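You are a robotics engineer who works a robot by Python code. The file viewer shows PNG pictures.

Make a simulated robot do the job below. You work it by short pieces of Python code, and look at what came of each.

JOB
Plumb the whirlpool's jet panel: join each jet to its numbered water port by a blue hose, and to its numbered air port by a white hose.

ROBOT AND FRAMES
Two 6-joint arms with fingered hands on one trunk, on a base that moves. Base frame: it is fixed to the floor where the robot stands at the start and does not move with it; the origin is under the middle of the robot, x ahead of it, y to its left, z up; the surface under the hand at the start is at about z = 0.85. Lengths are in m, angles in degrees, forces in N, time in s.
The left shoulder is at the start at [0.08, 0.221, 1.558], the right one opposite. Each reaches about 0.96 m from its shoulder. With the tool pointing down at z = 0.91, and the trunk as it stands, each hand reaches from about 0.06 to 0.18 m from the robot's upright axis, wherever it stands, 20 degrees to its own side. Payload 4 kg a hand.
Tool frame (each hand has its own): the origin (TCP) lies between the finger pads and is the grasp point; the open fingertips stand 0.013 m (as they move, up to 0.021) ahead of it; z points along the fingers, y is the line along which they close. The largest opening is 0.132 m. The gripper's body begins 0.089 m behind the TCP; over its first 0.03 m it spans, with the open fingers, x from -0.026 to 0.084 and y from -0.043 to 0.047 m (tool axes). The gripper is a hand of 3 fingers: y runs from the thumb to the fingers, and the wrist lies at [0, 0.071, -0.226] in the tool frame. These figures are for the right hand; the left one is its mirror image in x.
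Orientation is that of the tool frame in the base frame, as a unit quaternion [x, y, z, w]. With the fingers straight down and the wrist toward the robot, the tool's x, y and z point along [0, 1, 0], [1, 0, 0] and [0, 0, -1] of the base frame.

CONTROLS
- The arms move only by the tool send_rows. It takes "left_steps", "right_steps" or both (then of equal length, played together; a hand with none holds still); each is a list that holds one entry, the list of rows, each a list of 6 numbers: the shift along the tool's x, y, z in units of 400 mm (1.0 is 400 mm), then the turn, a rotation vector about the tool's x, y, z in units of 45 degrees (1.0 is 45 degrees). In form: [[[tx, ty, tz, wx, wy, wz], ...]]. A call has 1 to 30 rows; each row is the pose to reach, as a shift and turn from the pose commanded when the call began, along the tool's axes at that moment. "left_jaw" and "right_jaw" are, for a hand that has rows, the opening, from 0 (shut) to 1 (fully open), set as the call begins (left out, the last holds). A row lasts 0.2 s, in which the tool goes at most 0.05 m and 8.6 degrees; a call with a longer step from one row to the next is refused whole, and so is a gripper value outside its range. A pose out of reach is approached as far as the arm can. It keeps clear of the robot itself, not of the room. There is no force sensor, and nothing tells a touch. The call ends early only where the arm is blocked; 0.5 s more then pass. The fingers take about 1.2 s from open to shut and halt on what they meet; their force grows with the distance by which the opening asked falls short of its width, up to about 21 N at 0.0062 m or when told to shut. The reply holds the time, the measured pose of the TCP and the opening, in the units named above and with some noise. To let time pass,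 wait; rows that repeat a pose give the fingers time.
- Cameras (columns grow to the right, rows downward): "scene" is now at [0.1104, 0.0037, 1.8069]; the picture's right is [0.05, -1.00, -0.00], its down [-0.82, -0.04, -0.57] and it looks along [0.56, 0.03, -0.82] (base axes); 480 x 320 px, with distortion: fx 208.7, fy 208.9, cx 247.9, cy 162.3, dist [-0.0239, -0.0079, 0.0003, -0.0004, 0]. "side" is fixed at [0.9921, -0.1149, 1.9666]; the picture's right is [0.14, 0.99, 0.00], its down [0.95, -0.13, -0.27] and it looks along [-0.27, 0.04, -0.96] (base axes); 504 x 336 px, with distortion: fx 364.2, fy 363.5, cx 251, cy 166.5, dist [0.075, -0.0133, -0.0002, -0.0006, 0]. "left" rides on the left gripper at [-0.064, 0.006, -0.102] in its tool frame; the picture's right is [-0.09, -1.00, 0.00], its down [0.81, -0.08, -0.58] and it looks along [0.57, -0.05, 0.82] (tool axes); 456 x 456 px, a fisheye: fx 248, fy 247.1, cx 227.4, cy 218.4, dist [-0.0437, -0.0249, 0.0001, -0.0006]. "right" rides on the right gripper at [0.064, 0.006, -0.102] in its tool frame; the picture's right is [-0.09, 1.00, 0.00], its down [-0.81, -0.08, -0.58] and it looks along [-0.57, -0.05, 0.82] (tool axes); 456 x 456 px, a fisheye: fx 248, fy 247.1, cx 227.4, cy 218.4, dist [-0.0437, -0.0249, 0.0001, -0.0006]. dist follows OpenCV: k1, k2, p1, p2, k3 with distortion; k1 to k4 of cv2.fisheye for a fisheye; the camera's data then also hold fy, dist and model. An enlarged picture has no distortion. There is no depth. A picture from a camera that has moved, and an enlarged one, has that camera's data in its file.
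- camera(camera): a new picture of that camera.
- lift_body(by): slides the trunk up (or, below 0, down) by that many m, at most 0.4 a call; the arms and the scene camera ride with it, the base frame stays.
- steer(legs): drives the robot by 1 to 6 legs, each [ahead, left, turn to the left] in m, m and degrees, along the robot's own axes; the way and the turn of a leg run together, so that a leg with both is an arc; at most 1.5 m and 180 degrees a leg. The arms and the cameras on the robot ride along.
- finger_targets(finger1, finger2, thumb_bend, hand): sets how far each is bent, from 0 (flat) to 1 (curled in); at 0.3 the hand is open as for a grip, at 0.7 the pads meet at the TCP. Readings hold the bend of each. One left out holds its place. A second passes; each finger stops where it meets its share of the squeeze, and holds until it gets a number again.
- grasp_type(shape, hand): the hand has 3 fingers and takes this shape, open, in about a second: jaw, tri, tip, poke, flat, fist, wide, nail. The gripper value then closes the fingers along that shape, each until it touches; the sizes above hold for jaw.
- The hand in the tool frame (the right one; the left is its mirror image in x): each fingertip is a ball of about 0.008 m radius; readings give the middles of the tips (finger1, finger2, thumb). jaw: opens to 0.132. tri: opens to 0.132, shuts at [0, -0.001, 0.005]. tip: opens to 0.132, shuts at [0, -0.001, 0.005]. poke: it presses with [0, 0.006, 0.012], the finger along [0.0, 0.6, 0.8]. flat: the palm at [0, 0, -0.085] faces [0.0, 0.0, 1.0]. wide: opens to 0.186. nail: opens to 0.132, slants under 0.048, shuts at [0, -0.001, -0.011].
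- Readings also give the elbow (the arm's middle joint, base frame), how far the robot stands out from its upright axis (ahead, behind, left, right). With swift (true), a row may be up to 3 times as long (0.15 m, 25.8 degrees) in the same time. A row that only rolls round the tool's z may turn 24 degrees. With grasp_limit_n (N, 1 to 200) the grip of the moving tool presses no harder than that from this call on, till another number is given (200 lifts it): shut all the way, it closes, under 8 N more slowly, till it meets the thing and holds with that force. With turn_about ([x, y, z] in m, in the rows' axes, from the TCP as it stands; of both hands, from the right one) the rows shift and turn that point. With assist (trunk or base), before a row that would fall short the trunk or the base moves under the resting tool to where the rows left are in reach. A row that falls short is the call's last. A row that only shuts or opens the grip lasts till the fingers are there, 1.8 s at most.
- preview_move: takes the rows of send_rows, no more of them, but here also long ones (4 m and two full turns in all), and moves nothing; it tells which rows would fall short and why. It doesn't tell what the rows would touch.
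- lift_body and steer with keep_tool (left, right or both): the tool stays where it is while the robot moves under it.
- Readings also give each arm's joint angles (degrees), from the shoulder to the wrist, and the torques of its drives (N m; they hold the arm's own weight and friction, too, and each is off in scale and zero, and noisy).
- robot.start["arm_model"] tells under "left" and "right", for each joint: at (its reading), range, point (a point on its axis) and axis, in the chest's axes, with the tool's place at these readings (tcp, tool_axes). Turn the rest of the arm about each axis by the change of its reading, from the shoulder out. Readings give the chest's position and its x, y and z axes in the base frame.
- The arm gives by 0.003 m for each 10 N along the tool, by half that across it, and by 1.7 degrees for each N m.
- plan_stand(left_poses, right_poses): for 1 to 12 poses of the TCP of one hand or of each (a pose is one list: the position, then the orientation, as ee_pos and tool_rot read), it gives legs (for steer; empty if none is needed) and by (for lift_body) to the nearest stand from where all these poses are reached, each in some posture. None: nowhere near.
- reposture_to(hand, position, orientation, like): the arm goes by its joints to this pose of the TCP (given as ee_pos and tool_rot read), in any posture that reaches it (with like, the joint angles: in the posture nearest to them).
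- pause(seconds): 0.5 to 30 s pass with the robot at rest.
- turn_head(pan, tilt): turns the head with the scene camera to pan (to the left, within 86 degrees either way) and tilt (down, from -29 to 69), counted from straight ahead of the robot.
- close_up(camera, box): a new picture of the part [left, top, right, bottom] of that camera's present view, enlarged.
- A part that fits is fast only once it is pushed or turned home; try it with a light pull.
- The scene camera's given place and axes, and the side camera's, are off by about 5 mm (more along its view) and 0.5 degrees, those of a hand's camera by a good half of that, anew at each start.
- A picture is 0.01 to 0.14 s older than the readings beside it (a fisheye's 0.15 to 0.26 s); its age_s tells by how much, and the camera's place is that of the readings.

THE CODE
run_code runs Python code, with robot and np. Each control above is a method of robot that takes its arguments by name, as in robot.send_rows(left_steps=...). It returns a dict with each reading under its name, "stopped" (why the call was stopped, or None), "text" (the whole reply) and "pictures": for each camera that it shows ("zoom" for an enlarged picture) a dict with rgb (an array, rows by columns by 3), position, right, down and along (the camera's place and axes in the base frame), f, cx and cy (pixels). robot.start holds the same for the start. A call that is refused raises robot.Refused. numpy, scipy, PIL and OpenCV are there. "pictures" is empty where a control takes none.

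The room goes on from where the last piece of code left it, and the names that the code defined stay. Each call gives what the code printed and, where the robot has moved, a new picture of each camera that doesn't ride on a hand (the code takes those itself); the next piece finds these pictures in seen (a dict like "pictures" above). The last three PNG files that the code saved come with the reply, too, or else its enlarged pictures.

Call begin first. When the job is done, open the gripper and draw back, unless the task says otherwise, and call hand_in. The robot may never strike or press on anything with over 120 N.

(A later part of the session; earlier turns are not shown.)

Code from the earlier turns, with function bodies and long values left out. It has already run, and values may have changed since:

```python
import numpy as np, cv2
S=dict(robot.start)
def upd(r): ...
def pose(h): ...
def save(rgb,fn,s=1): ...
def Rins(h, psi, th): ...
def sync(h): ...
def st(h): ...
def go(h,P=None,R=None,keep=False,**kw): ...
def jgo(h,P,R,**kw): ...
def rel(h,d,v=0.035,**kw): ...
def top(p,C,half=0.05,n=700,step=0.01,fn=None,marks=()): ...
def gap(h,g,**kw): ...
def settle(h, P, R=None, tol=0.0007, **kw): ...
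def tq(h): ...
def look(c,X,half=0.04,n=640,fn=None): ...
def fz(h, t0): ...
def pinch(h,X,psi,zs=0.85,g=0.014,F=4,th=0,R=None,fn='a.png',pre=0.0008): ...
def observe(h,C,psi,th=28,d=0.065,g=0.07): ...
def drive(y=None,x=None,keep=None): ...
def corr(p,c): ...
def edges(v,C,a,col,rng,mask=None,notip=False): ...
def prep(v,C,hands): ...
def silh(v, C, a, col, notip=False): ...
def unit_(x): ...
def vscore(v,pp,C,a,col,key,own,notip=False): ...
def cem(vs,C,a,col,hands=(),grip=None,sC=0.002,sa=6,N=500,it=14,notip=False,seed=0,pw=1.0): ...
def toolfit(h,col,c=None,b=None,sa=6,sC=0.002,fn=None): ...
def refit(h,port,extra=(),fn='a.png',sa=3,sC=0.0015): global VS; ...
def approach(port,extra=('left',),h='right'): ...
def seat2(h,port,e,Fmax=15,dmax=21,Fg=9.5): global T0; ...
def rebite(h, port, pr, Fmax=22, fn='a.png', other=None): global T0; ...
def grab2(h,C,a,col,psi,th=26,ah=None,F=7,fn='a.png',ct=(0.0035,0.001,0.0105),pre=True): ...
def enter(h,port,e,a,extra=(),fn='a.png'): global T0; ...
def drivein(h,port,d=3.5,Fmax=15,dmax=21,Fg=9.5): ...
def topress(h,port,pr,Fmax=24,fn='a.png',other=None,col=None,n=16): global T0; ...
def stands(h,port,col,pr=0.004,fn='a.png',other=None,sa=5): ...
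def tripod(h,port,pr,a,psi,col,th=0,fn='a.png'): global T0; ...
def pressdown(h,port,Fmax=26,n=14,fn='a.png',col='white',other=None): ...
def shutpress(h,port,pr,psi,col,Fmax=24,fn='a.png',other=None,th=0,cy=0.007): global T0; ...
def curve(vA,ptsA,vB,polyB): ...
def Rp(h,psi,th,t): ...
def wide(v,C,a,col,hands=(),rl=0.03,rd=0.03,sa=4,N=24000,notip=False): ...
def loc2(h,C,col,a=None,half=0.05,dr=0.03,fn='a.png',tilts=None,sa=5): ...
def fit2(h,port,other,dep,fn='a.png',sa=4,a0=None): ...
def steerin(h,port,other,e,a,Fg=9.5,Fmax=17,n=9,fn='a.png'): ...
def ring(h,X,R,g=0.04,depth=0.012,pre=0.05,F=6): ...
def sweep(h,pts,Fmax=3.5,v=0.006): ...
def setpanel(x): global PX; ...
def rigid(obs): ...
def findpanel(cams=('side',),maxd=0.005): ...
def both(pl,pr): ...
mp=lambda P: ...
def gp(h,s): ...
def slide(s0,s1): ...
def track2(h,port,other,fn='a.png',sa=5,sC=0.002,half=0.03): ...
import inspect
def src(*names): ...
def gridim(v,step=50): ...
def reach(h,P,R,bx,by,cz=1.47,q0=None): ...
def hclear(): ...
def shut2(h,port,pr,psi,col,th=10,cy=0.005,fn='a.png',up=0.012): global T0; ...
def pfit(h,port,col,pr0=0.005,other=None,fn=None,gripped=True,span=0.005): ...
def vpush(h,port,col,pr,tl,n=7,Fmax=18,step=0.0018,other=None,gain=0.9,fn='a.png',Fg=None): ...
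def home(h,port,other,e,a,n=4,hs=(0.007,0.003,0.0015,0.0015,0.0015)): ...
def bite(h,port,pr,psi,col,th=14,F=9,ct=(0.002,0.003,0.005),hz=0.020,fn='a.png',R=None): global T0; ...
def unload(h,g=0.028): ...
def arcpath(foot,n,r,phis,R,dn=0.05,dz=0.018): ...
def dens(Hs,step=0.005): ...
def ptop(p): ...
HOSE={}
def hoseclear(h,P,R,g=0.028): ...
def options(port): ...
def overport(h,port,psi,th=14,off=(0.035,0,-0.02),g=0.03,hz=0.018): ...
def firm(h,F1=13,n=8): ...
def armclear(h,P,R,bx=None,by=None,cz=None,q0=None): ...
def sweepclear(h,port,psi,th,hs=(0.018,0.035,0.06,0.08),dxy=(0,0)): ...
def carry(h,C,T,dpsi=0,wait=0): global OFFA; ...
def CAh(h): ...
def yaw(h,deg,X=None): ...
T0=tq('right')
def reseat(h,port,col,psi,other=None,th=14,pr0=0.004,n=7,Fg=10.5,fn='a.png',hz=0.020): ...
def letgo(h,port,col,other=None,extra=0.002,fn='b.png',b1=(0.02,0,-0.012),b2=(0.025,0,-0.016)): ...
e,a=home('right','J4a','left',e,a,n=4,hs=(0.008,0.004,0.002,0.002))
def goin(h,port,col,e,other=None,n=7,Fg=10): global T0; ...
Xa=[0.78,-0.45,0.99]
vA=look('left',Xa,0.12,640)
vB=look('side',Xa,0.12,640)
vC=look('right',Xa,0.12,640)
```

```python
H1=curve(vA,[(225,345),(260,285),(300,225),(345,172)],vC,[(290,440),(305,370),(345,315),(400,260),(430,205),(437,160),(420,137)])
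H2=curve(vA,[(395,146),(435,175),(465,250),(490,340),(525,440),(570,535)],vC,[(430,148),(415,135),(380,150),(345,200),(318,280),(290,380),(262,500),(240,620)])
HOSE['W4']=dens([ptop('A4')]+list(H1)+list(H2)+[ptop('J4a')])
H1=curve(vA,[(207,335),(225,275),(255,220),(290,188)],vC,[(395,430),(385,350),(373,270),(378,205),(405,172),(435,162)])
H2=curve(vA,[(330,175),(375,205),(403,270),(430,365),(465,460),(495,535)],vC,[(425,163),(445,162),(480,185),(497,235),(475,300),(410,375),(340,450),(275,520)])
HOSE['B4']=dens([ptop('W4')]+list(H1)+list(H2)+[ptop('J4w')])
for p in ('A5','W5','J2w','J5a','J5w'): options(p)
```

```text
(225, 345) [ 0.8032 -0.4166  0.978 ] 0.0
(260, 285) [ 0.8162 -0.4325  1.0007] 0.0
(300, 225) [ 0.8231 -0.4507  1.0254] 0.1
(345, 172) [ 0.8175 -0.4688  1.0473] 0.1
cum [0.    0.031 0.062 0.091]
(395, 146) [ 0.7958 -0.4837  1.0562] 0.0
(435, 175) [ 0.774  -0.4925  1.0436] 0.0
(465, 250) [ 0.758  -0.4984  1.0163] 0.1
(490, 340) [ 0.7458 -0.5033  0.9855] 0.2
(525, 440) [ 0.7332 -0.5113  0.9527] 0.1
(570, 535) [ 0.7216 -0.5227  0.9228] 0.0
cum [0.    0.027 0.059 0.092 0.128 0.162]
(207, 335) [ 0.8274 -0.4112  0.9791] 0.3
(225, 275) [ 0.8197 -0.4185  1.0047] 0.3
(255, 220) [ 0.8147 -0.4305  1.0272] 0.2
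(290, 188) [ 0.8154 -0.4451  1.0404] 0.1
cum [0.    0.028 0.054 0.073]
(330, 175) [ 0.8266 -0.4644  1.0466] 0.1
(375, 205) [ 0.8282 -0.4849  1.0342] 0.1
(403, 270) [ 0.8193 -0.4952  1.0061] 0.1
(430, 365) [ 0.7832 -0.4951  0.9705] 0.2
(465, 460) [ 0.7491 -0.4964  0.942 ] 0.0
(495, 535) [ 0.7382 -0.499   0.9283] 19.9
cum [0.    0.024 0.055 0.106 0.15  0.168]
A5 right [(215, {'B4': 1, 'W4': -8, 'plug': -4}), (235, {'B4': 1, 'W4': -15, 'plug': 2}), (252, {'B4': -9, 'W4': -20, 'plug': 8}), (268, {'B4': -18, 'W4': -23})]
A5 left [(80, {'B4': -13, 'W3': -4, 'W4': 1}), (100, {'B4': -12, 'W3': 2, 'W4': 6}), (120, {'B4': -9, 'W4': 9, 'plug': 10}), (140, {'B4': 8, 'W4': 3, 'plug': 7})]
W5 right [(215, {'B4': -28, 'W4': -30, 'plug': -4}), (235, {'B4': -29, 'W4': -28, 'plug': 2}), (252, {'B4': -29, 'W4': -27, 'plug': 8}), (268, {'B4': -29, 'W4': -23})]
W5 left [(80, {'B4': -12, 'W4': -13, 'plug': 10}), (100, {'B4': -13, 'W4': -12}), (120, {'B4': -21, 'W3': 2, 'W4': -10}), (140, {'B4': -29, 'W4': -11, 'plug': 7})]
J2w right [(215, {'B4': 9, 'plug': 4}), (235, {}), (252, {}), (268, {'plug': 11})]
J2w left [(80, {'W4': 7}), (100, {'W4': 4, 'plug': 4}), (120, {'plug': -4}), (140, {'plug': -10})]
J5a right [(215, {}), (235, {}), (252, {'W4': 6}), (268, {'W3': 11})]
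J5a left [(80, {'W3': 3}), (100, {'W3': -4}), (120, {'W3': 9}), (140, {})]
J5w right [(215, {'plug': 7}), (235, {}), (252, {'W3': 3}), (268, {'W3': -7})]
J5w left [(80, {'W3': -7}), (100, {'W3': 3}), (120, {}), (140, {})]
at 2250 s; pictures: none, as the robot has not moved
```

```python
gap('right',0.05); go('right',[0.72,-0.63,1.17],Rins('right',238,18),v=0.03)
gap('left',0.05); go('left',[0.60,-0.28,1.06],Rins('left',130,32),v=0.03); jgo('left',[0.62,-0.08,1.16],Rins('left',125,40)); st('left'); st('right')
drive(0.22,0.17); st('left'); st('right')
observe('right',np.array([0.91,0.03,0.86]),240,th=0,d=0.11,g=0.11); upd(robot.pause(seconds=0.5)); st('right')
v=look('right',[0.91,0.03,0.858],0.085,1000,'a.png')
```

```text
left P [ 0.6189 -0.0804  1.1569] err [-1.1 -0.4 -3.1] rot [ 0.1  0.1 -0.2] q [27.6, -0.9, 0.0, 140.8, 24.3, -90.1, -146.6] gap 0.0497
right P [ 0.7207 -0.629   1.1701] err [0.7 1.  0.1] rot [ 0.2 -0.1  0.4] q [11.5, 20.4, 0.0, 123.6, -0.1, -100.7, -152.8] gap 0.0492
drive None [0.1684, 0.2184, -0.3]
left P [0.6407 0.4884 1.1572] err [0. 0. 0.] rot [0. 0. 0.] q [27.5, -0.9, 0.0, 140.8, 24.2, -90.0, -146.6] gap 0.0497
right P [ 0.7393 -0.06    1.1696] err [0. 0. 0.] rot [0. 0. 0.] q [11.5, 20.4, 0.0, 123.6, -0.1, -100.7, -152.8] gap 0.0492
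right P [ 0.8723 -0.0288  0.9532] err [ 0.2105 -1.9371 -1.6   ] rot [-0.1  0.2 -0.1] q [-0.9, 29.2, 0.0, 70.5, -21.4, -65.5, -145.9] gap 0.1088
at 2267 s; pictures: scene, side, a.png
```

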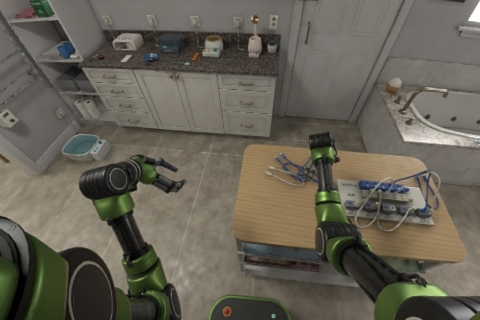

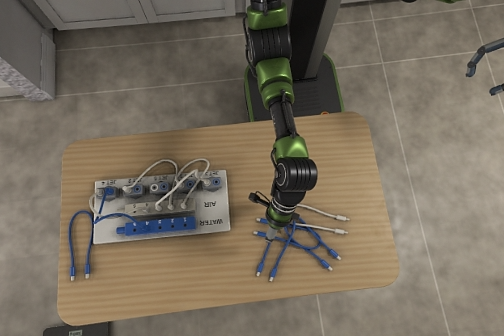

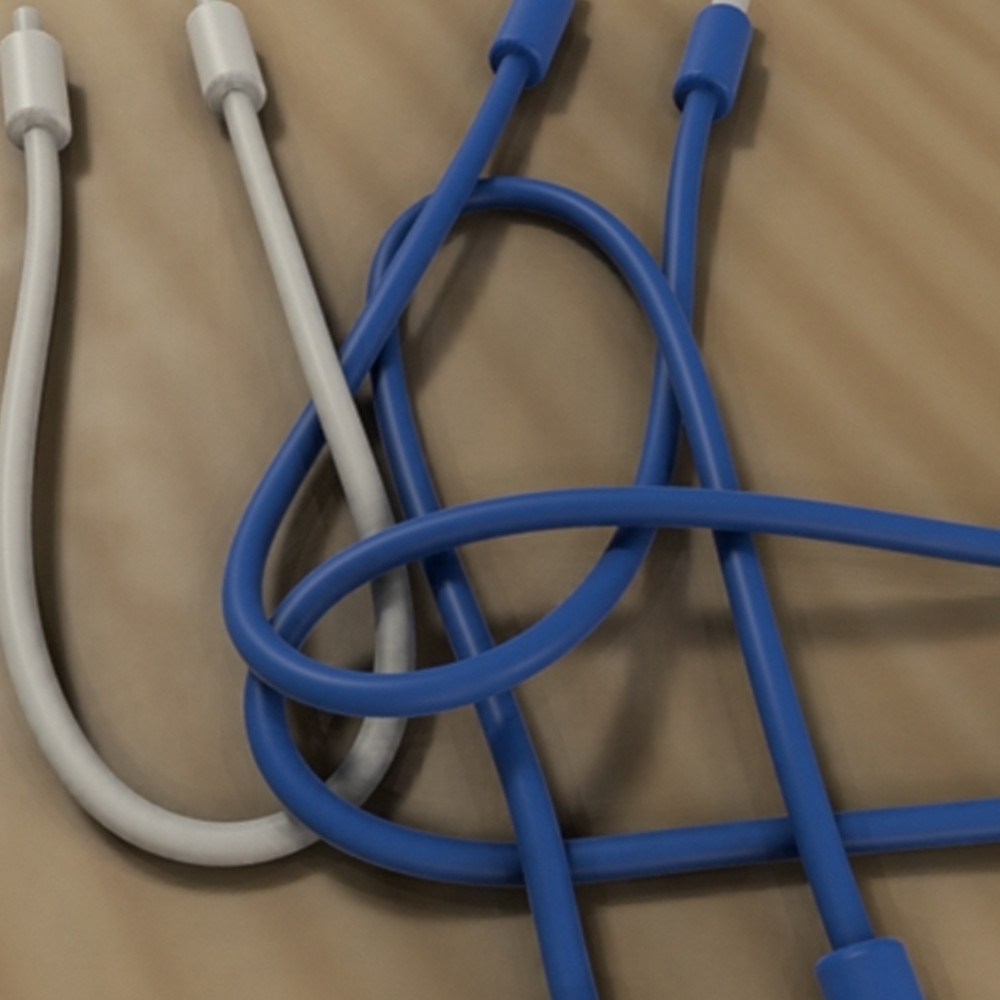

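```python
gap('right',0.05); go('right',[0.858,0.108,0.92],Rins('right',243,0),v=0.02); upd(robot.pause(seconds=0.5)); st('right')
v=look('right',[0.866,0.125,0.8535],0.055,700); top(v,[0.866,0.125,0.8535],0.05,800,0.01,'a.png')
```

```text
right P [0.8585 0.1085 0.9214] err [0.5 0.5 1.4] rot [-0.  -0.  -0.2] q [-14.6, 29.8, 0.0, 64.3, -28.2, -64.8, -132.6] gap 0.0497
at 2272 s; pictures: scene, side, a.png
```

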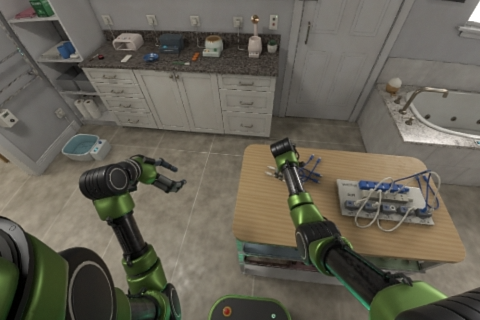

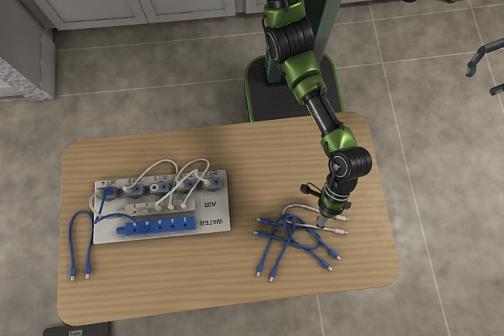

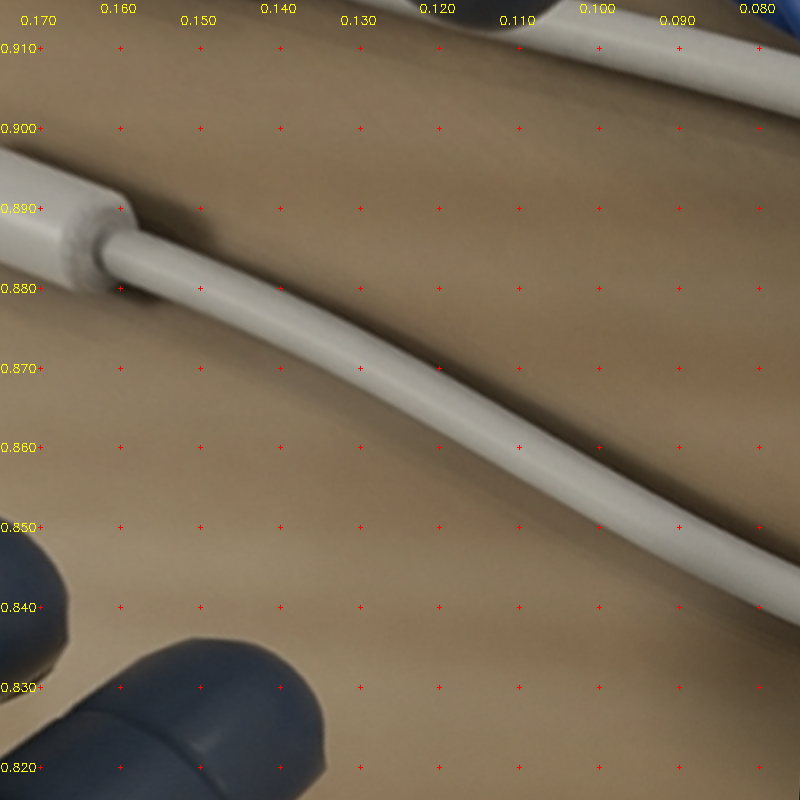

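```python
pinch('right',(0.8618,0.1135),241,g=0.015,pre=0.0015); st('right')
```

```text
[0.8636 0.113  0.8665] [[0.0123, 0.0068, 0.0056], [-0.0113, 0.0067, 0.0054], [0.0004, -0.0106, 0.0058]]
[0.8606 0.1136 0.8656] [[0.0123, 0.0068, 0.0056], [-0.0113, 0.0067, 0.0054], [0.0, -0.0111, 0.0059]]
0.0001 [[0.0123, 0.0068, 0.0056], [-0.0116, 0.0074, 0.0074], [0.0, -0.0111, 0.0059]]
right P [0.8613 0.1145 0.883 ] err [-0.5   0.86  0.1 ] rot [ 0.2 -0.  -0.2] q [-15.3, 31.8, 0.0, 54.5, -31.6, -59.4, -125.4] gap 0.0001
at 2286 s; pictures: scene, side, a.png
```

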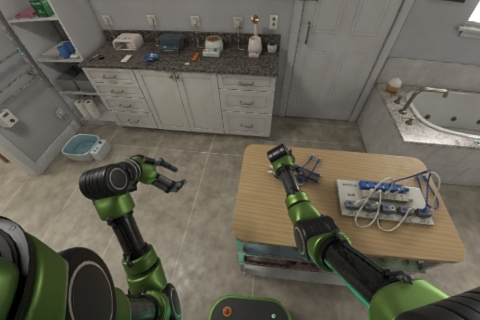

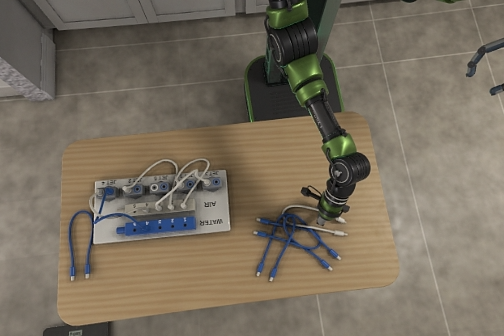

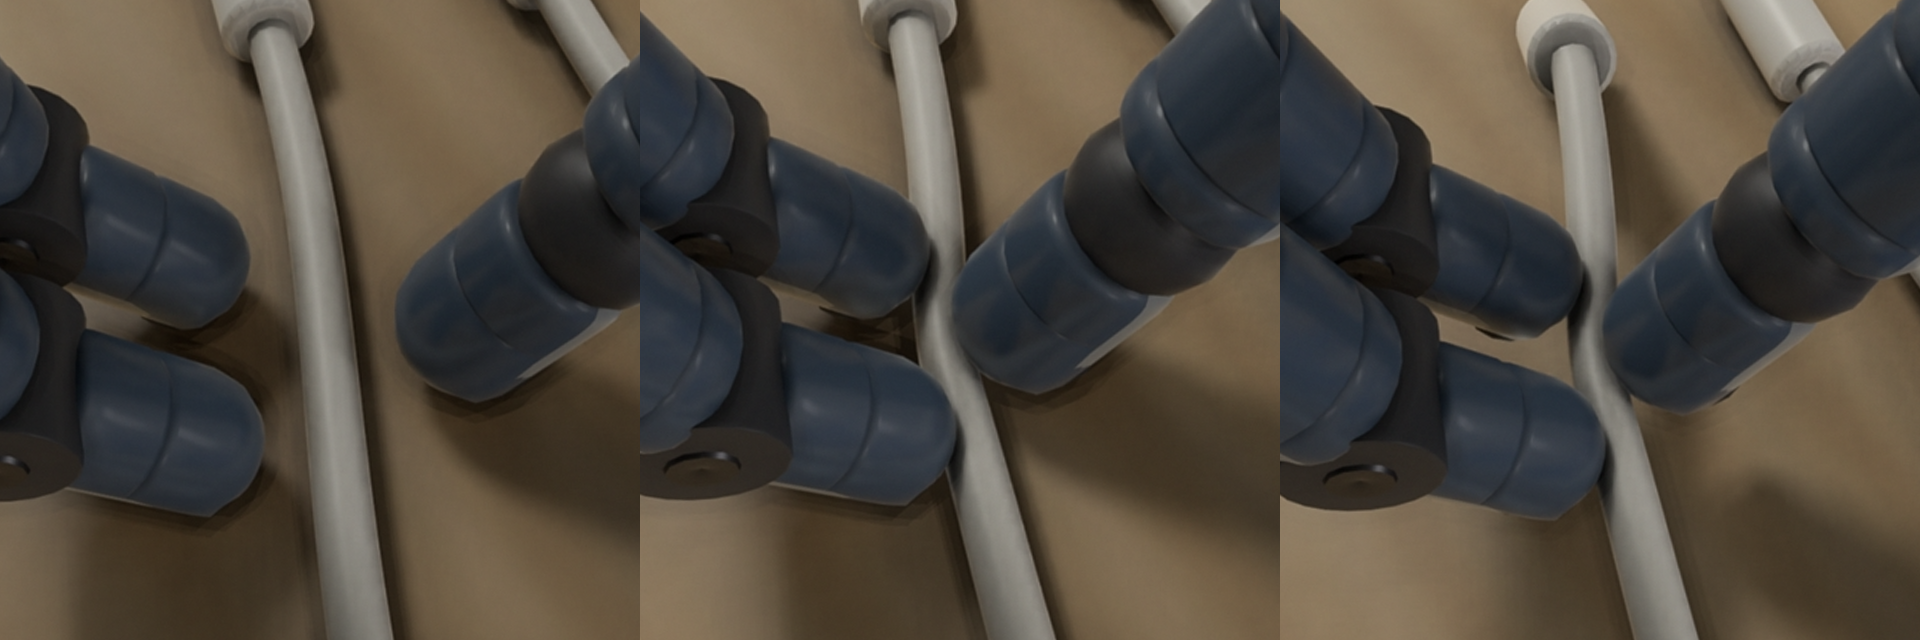

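```python
ims=[]
for P_,th in (([0.835,0.07,0.96],18),([0.80,0.02,1.04],32)):
    go('right',P_,Rins('right',241,th),v=0.008,w=3); upd(robot.pause(seconds=0.7)); print(S['right_fingertips'])
    ims.append(np.vstack([look('scene',[0.88,0.04,0.9],0.17,500)['rgb'],look('side',[0.88,0.04,0.88],0.17,500)['rgb']]))
ims.append(np.vstack([look('right',[0.88,0.04,0.88],0.15,500)['rgb'],look('left',[0.86,0.04,0.93],0.17,500)['rgb']]))
save(np.hstack(ims),'a.png')
```

```text
[[0.0128, 0.0038, 0.005], [-0.0115, 0.0056, 0.0055], [-0.0002, -0.0109, 0.0049]]
[[0.012, 0.0028, 0.0048], [-0.0119, 0.0043, 0.0053], [0.0003, -0.0052, 0.0041]]
at 2294 s; pictures: scene, side, a.png
```

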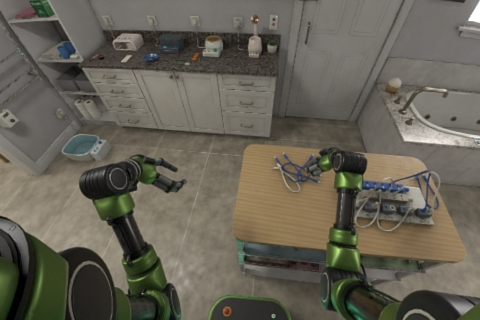

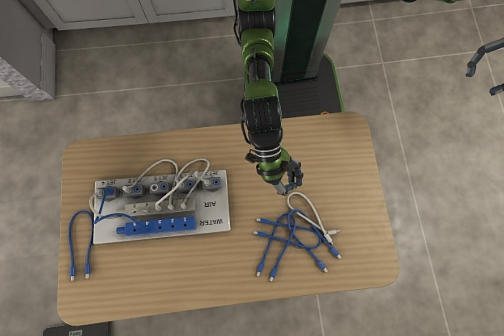

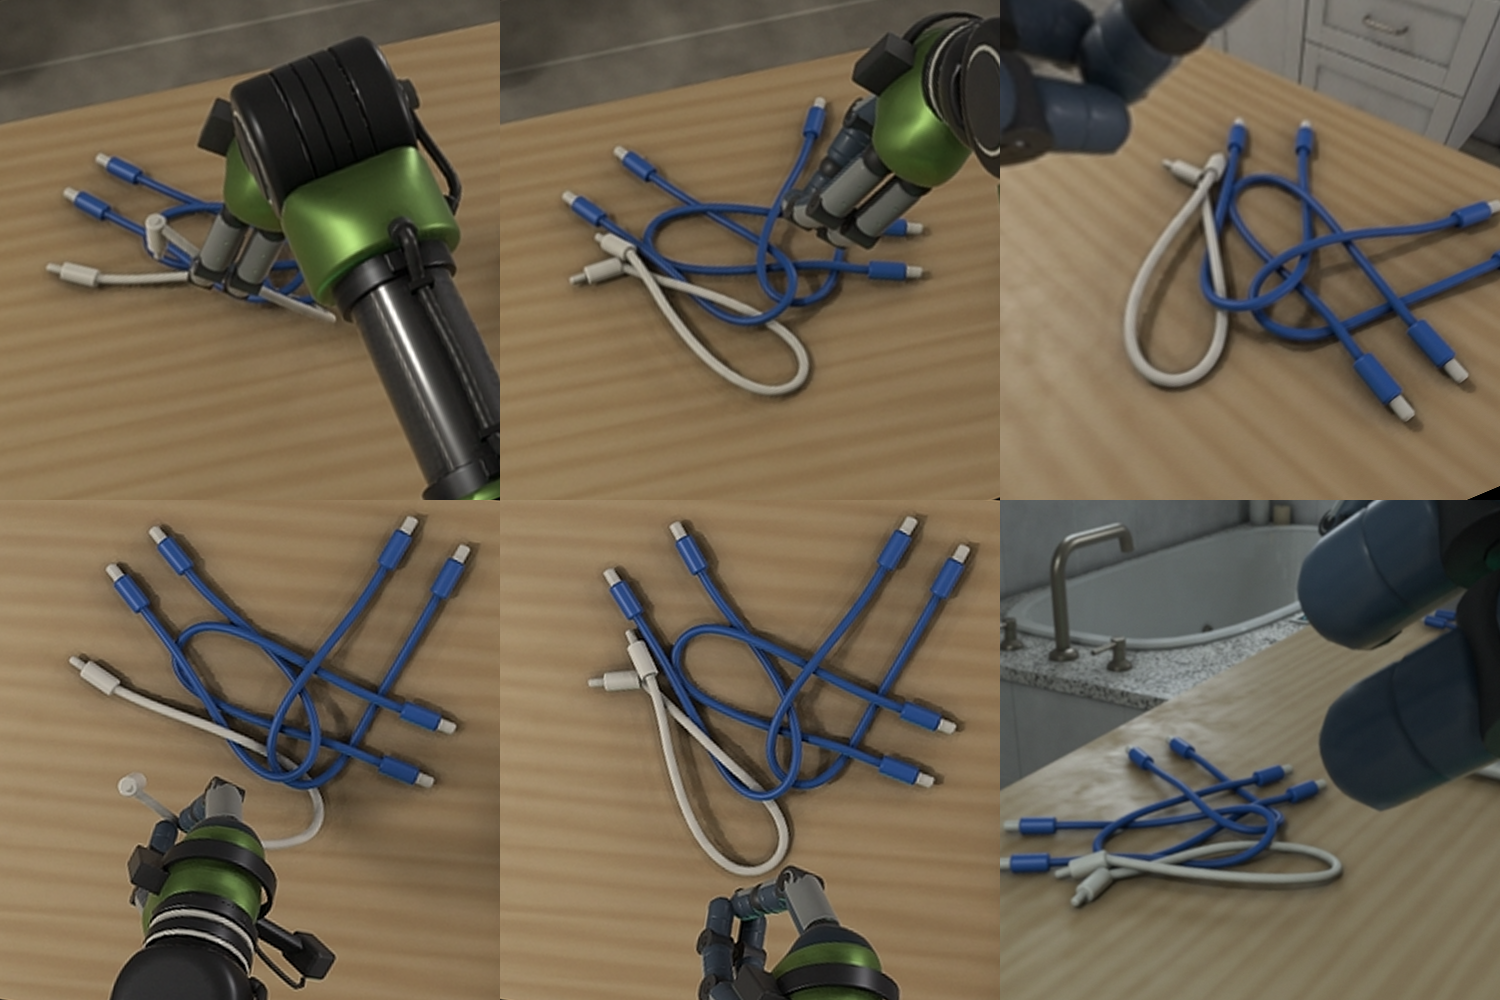

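```python
go('right',[0.72,-0.03,1.02],Rins('right',235,25),v=0.02)
v=look('side',[0.88,0.06,0.853],0.2,1000); top(v,[0.88,0.06,0.854],0.16,1000,0.02,'a.png')
```

```text
at 2296 s; pictures: scene, side, a.png
```

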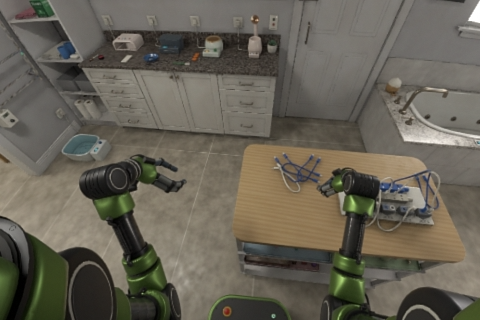

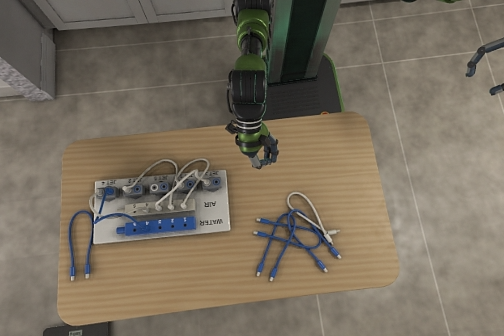

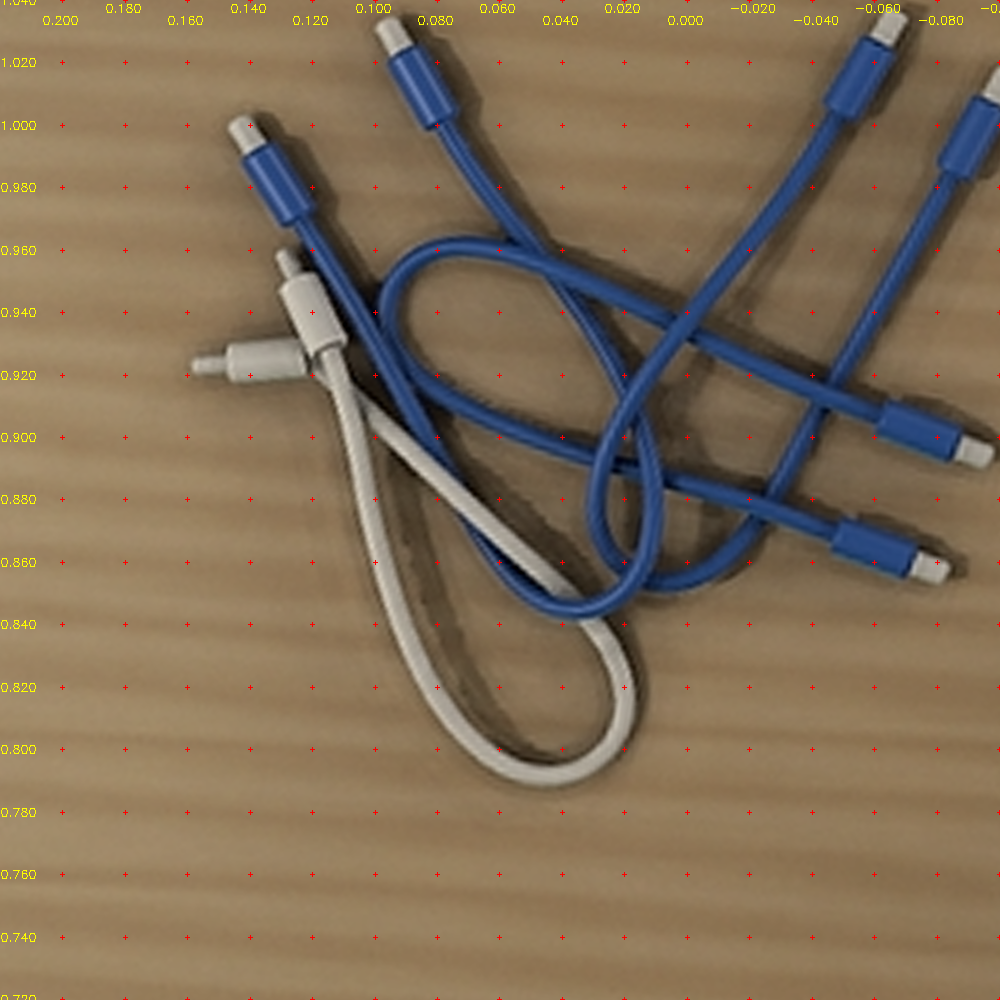

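```python
gap('right',0.04); go('right',[0.797,0.04,0.92],Rins('right',268,0),v=0.02); upd(robot.pause(seconds=0.5)); st('right')
v=look('right',[0.80,0.05,0.8535],0.055,700); top(v,[0.80,0.05,0.8535],0.05,800,0.01,'a.png')
```

```text
right P [0.7947 0.0404 0.9242] err [-2.3  0.4  4.2] rot [-0.2  0.2  0.2] q [-5.5, 14.9, 0.0, 87.0, -5.5, -62.2, -171.8] gap 0.0405
at 2302 s; pictures: scene, side, a.png
```

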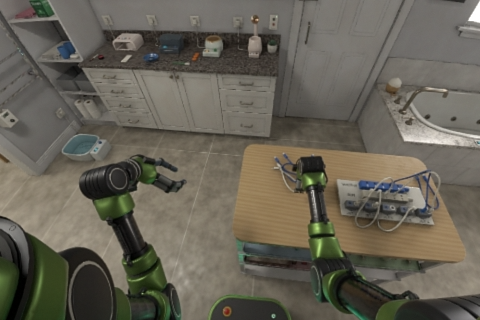

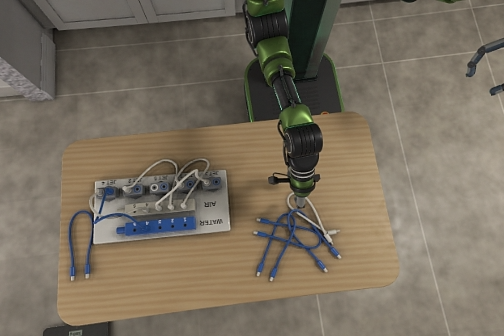

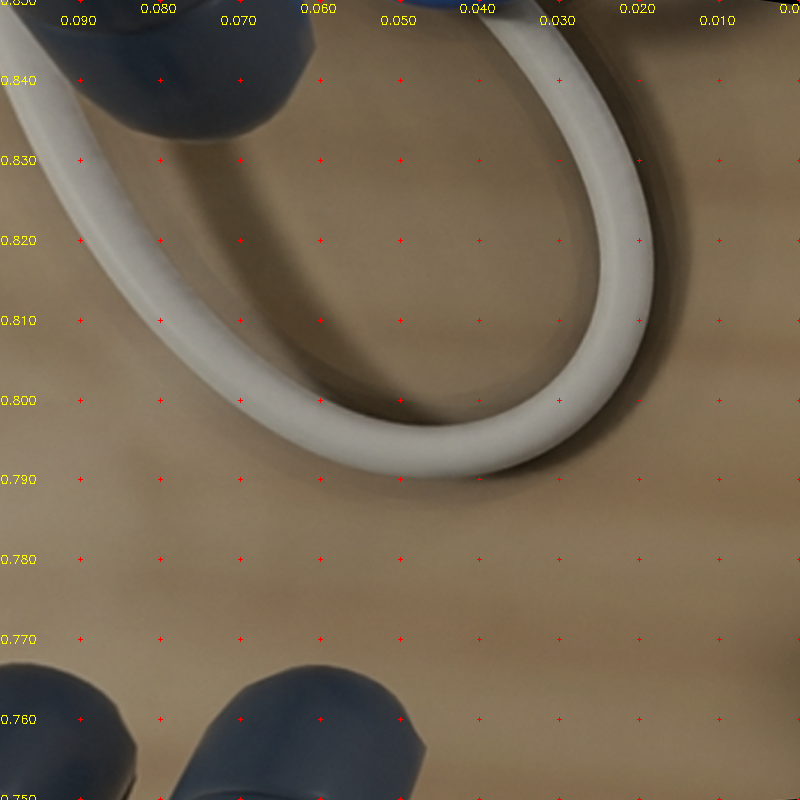

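```python
pinch('right',(0.7948,0.050),260,g=0.016,pre=0.001,fn='b.png'); ims=[]
for P_,psi in (([0.755,0.02,0.875],258),([0.715,-0.01,0.875],256),([0.675,-0.035,0.875],254)):
    go('right',P_,Rins('right',psi,0),v=0.006,w=3); upd(robot.pause(seconds=0.5)); print(S['right_fingertips'])
    ims.append(look('side',[0.84,0.05,0.86],0.19,600)['rgb'])
save(np.hstack(ims),'a.png')
```

```text
[0.7973 0.0513 0.8665] [[0.012, 0.0076, 0.0057], [-0.0124, 0.0081, 0.0061], [0.0006, -0.01, 0.0052]]
[0.7948 0.0502 0.8665] [[0.012, 0.0076, 0.0057], [-0.0124, 0.0081, 0.0061], [0.0006, -0.01, 0.0052]]
0.0 [[0.012, 0.0076, 0.0057], [-0.0124, 0.0081, 0.0061], [0.0006, -0.01, 0.0052]]
[[0.012, 0.0076, 0.0057], [-0.0126, 0.0092, 0.0055], [0.0006, -0.01, 0.0052]]
[[0.012, 0.0076, 0.0057], [-0.0126, 0.0092, 0.0055], [0.0006, -0.01, 0.0052]]
[[0.012, 0.0076, 0.0057], [-0.0126, 0.0092, 0.0055], [0.0006, -0.01, 0.0052]]
at 2324 s; pictures: scene, side, b.png, a.png
```

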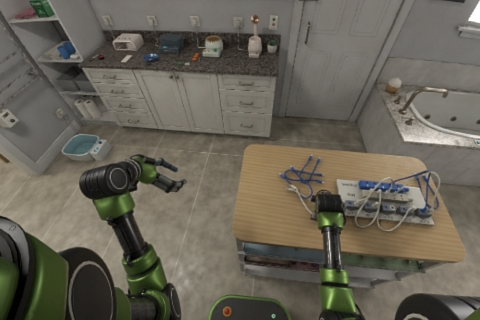

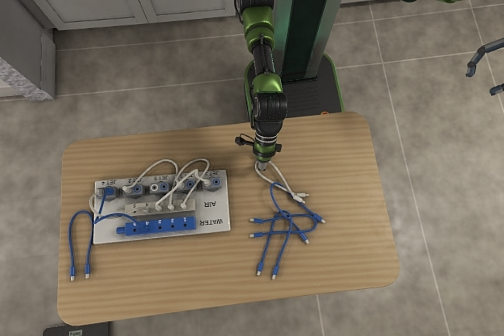

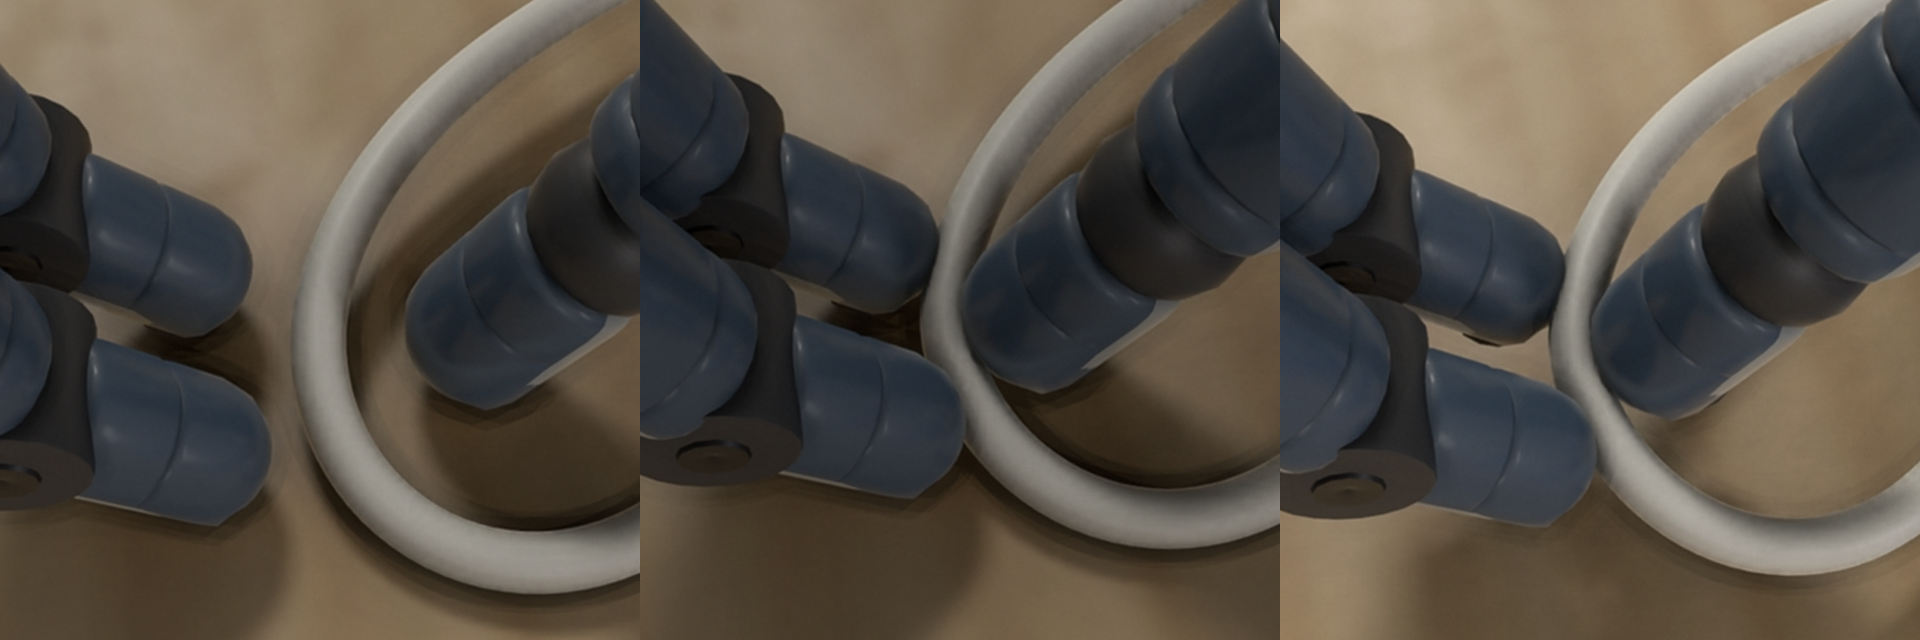

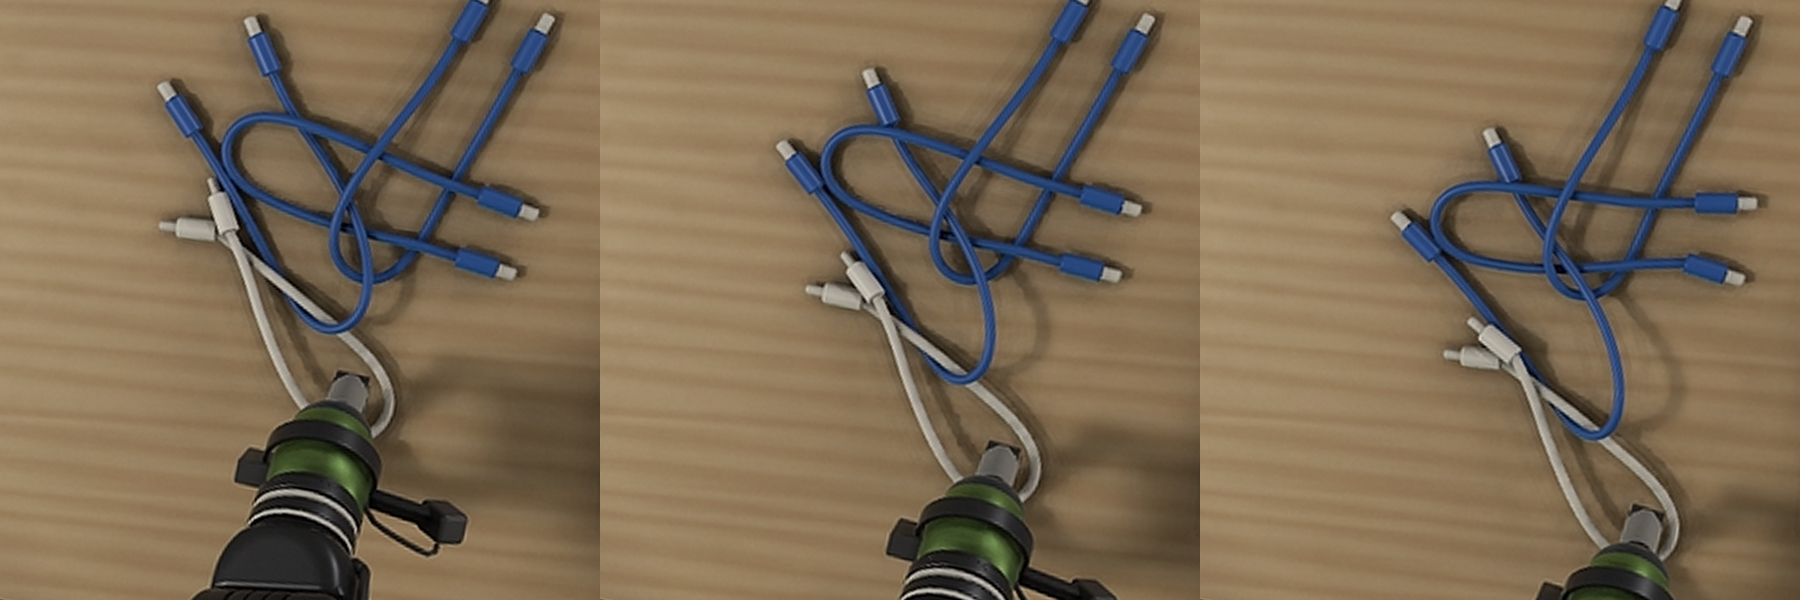

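```python
v=look('side',[0.85,0.03,0.853],0.2,1000); top(v,[0.85,0.03,0.856],0.16,1000,0.02,'a.png')
for by in (0.22,0.12): print(armclear('left',[0.89,0.10,0.8655],Rins('left',58,0),0.17,by,1.47)[:3],armclear('left',[0.89,0.10,0.8655],Rins('left',58,0),0.17,by,1.38)[:3])
```

```text
(array([ -28.,   59.,    0.,    3.,    6.,  -21., -172.]), np.float64(0.0898), 0) (array([ -28.,   58.,    0.,   18.,    5.,  -36., -172.]), np.float64(0.0845), 0)
(array([ -19.,   49.,    0.,   21.,   15.,  -32., -172.]), np.float64(0.19), 0) (array([ -19.,   43.,    0.,   48.,   10.,  -52., -172.]), np.float64(0.1335), 0)
at 2324 s; pictures: a.png
```

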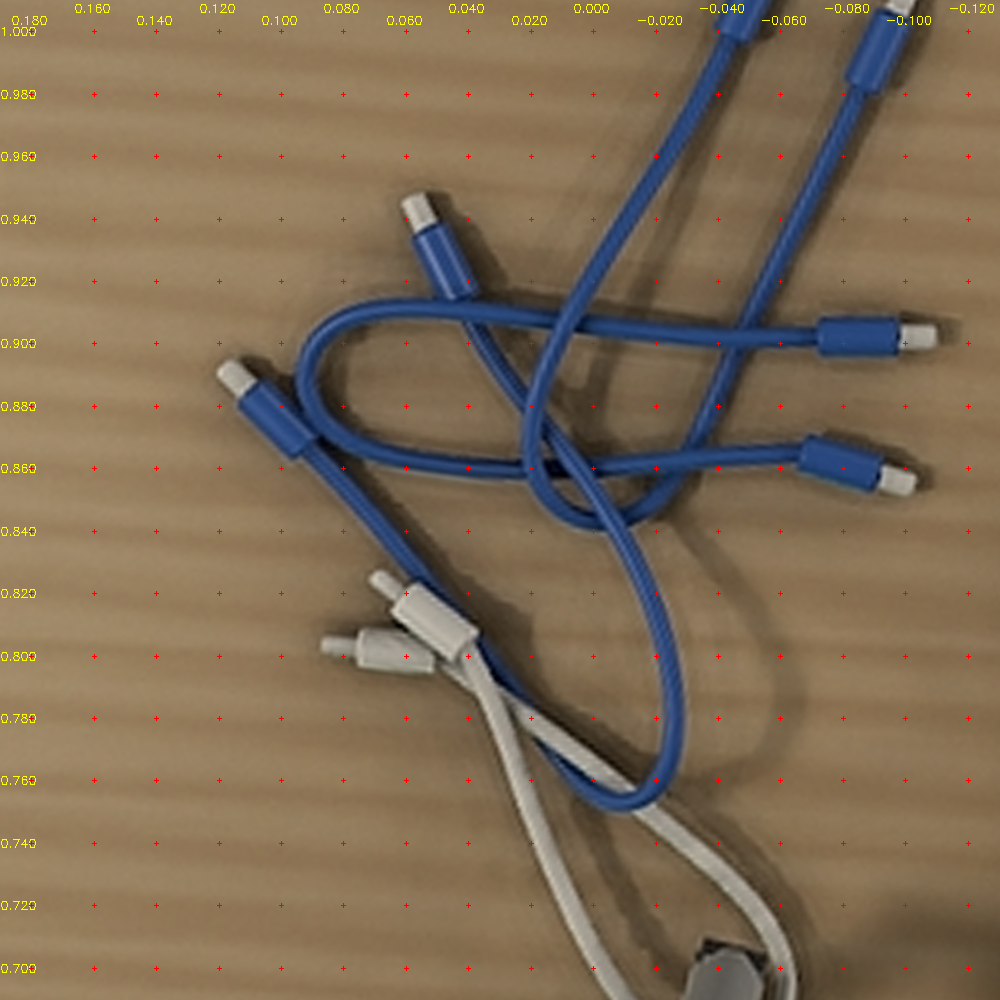

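```python
r=upd(robot.lift_body(by=-0.06,keep_tool='right')); sync('left'); sync('right'); print(S['right_fingertips'])
gap('left',0.0,grasp_limit_n=5); R=Rins('left',97,4); print(armclear('left',[0.851,0.078,0.87],R)[:3])
jgo('left',[0.84,0.13,0.98],R,q0=[-25,40,0,60,0,-60,-150],zmin=0.93); settle('left',np.array([0.851,0.078,0.885]),R,v=0.015); T0=tq('left')
for i in range(10):
    rel('left',[0,0,-0.002],v=0.002); F=fz('left',T0); print(round(pose('left')[0][2],4),F)
    if F[2]>6.5: break
save(look('left',pose('left')[0],0.05)['rgb'],'a.png'); print(hclear())
```

```text
[[0.012, 0.0076, 0.0057], [-0.0126, 0.0092, 0.0055], [0.0006, -0.01, 0.0052]]
(array([ -34.,   51.,    0.,   25.,  -31.,  -47., -123.]), np.float64(0.0), 23)
0.883 [ 0.1 -0.1  0. ]
0.8809 [-0.1  0.   0.4]
0.8769 [-0.2  0.   0.6]
0.8758 [ 0.8 -0.1 -0.3]
0.8735 [0.  0.1 0.3]
0.8738 [0.2 0.  0.1]
0.871 [ 1.3  0.2 -0.4]
0.8696 [-0.2 -0.3  1.8]
0.8679 [0.3 1.2 5.2]
0.8677 [0.4 2.8 8.7]
0.0849
at 2344 s; pictures: scene, side, a.png
```

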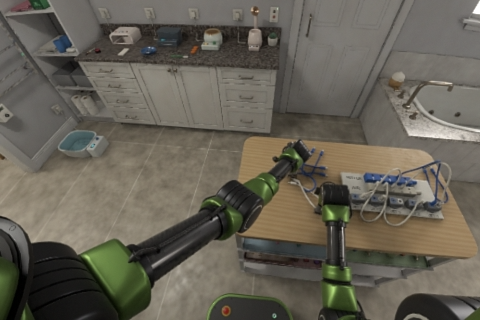

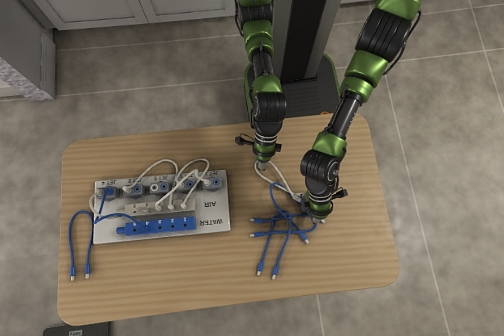

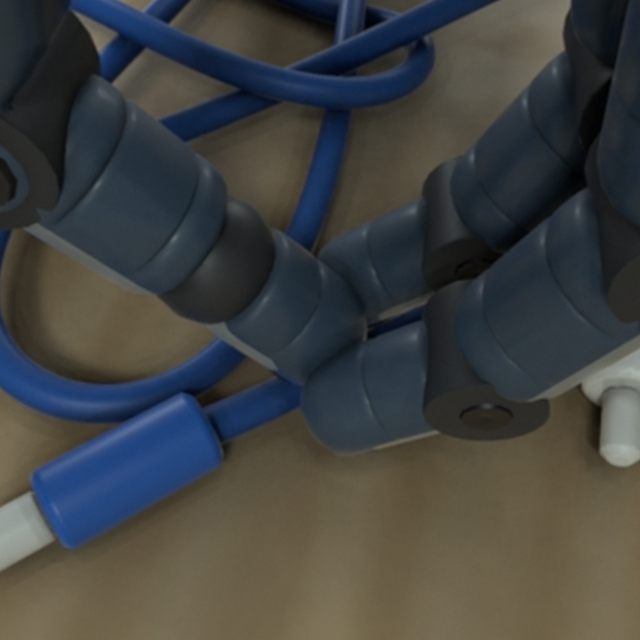

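```python
ims=[]
for P_,psi in (([0.648,-0.068,0.873],250),([0.622,-0.10,0.873],246),([0.60,-0.135,0.873],242)):
    go('right',P_,Rins('right',psi,0),v=0.005,w=3); upd(robot.pause(seconds=0.5)); print(S['right_fingertips'])
    ims.append(look('side',[0.76,-0.02,0.86],0.17,600)['rgb'])
save(np.hstack(ims),'a.png')
```

```text
[[0.012, 0.0076, 0.0057], [-0.0126, 0.0092, 0.0055], [0.0006, -0.01, 0.0052]]
[[0.012, 0.0076, 0.0057], [-0.0126, 0.0092, 0.0055], [0.0006, -0.01, 0.0052]]
[[0.012, 0.0076, 0.0057], [-0.0126, 0.0092, 0.0055], [0.0006, -0.01, 0.0052]]
at 2354 s; pictures: scene, side, a.png
```

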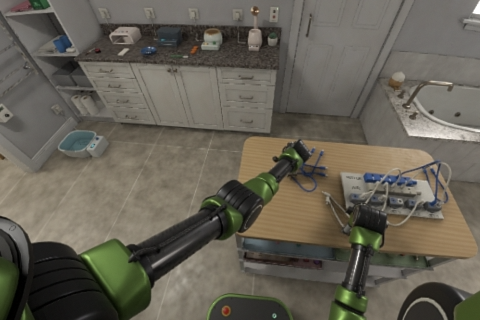

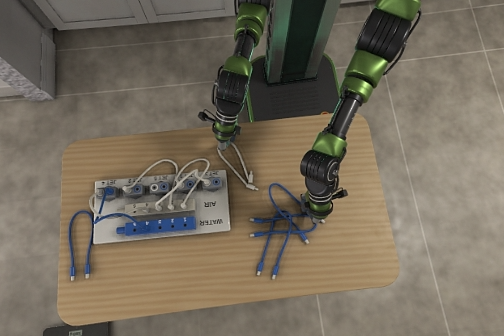

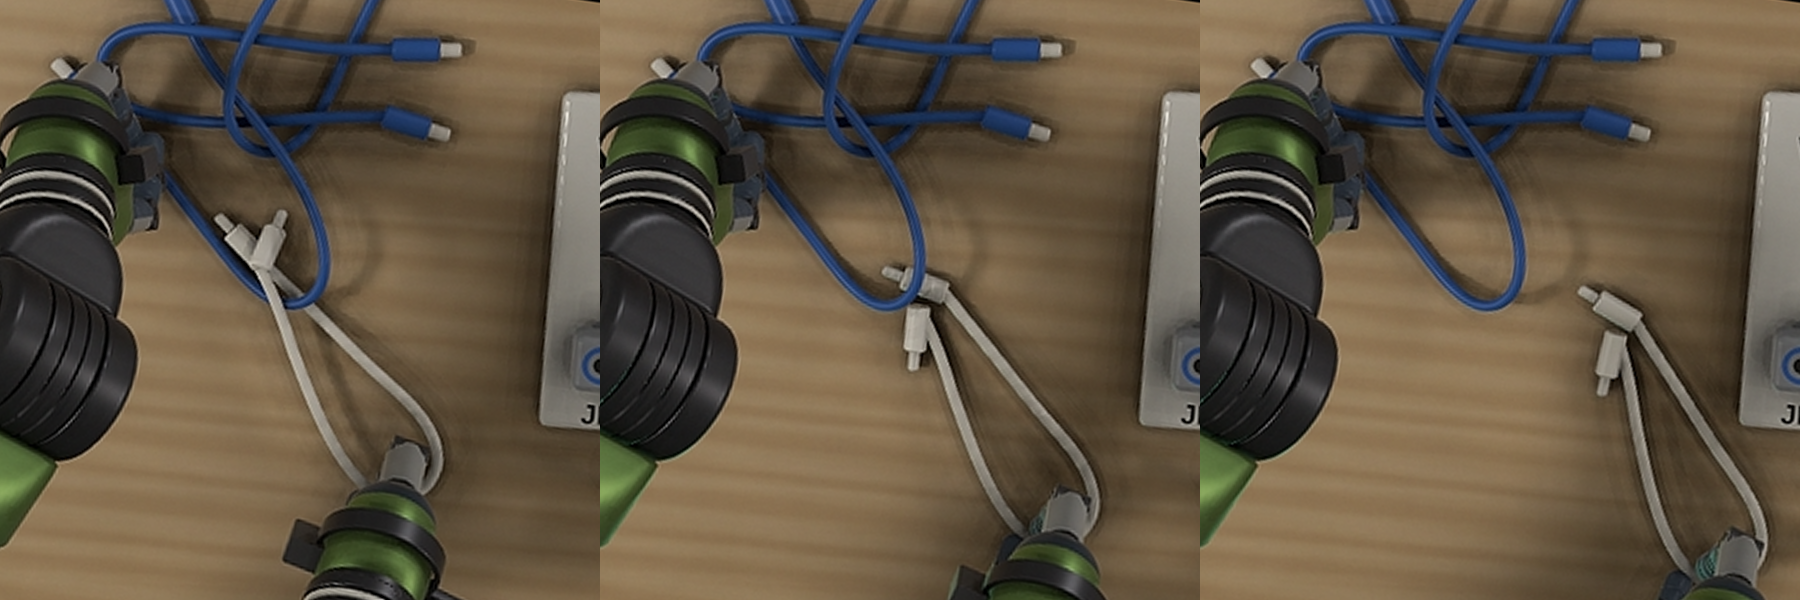

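```python
rel('right',[0,0,-0.006],v=0.003); gap('right',0.03,grasp_limit_n=10); upd(robot.pause(seconds=0.6)); rel('right',[0,0,0.05],v=0.01)
rel('left',[0,0,0.03],v=0.008); go('left',[0.78,0.22,1.02],Rins('left',110,20),v=0.03); gap('left',0.05)
v=look('side',[0.68,-0.1,0.853],0.14,800); top(v,[0.68,-0.1,0.854],0.11,800,0.02,'b.png')
gap('right',0.05); go('right',[0.705,-0.11,0.92],Rins('right',215,0),v=0.02); upd(robot.pause(seconds=0.5)); st('right')
v=look('right',[0.72,-0.10,0.8535],0.055,700); top(v,[0.72,-0.10,0.8535],0.05,800,0.01,'a.png')
```

```text
right P [ 0.7044 -0.11    0.9219] err [-0.6  0.   1.9] rot [0.1 0.  0.3] q [6.9, 7.9, 0.0, 106.5, -28.6, -85.7, -137.2] gap 0.049
at 2366 s; pictures: scene, side, b.png, a.png
```

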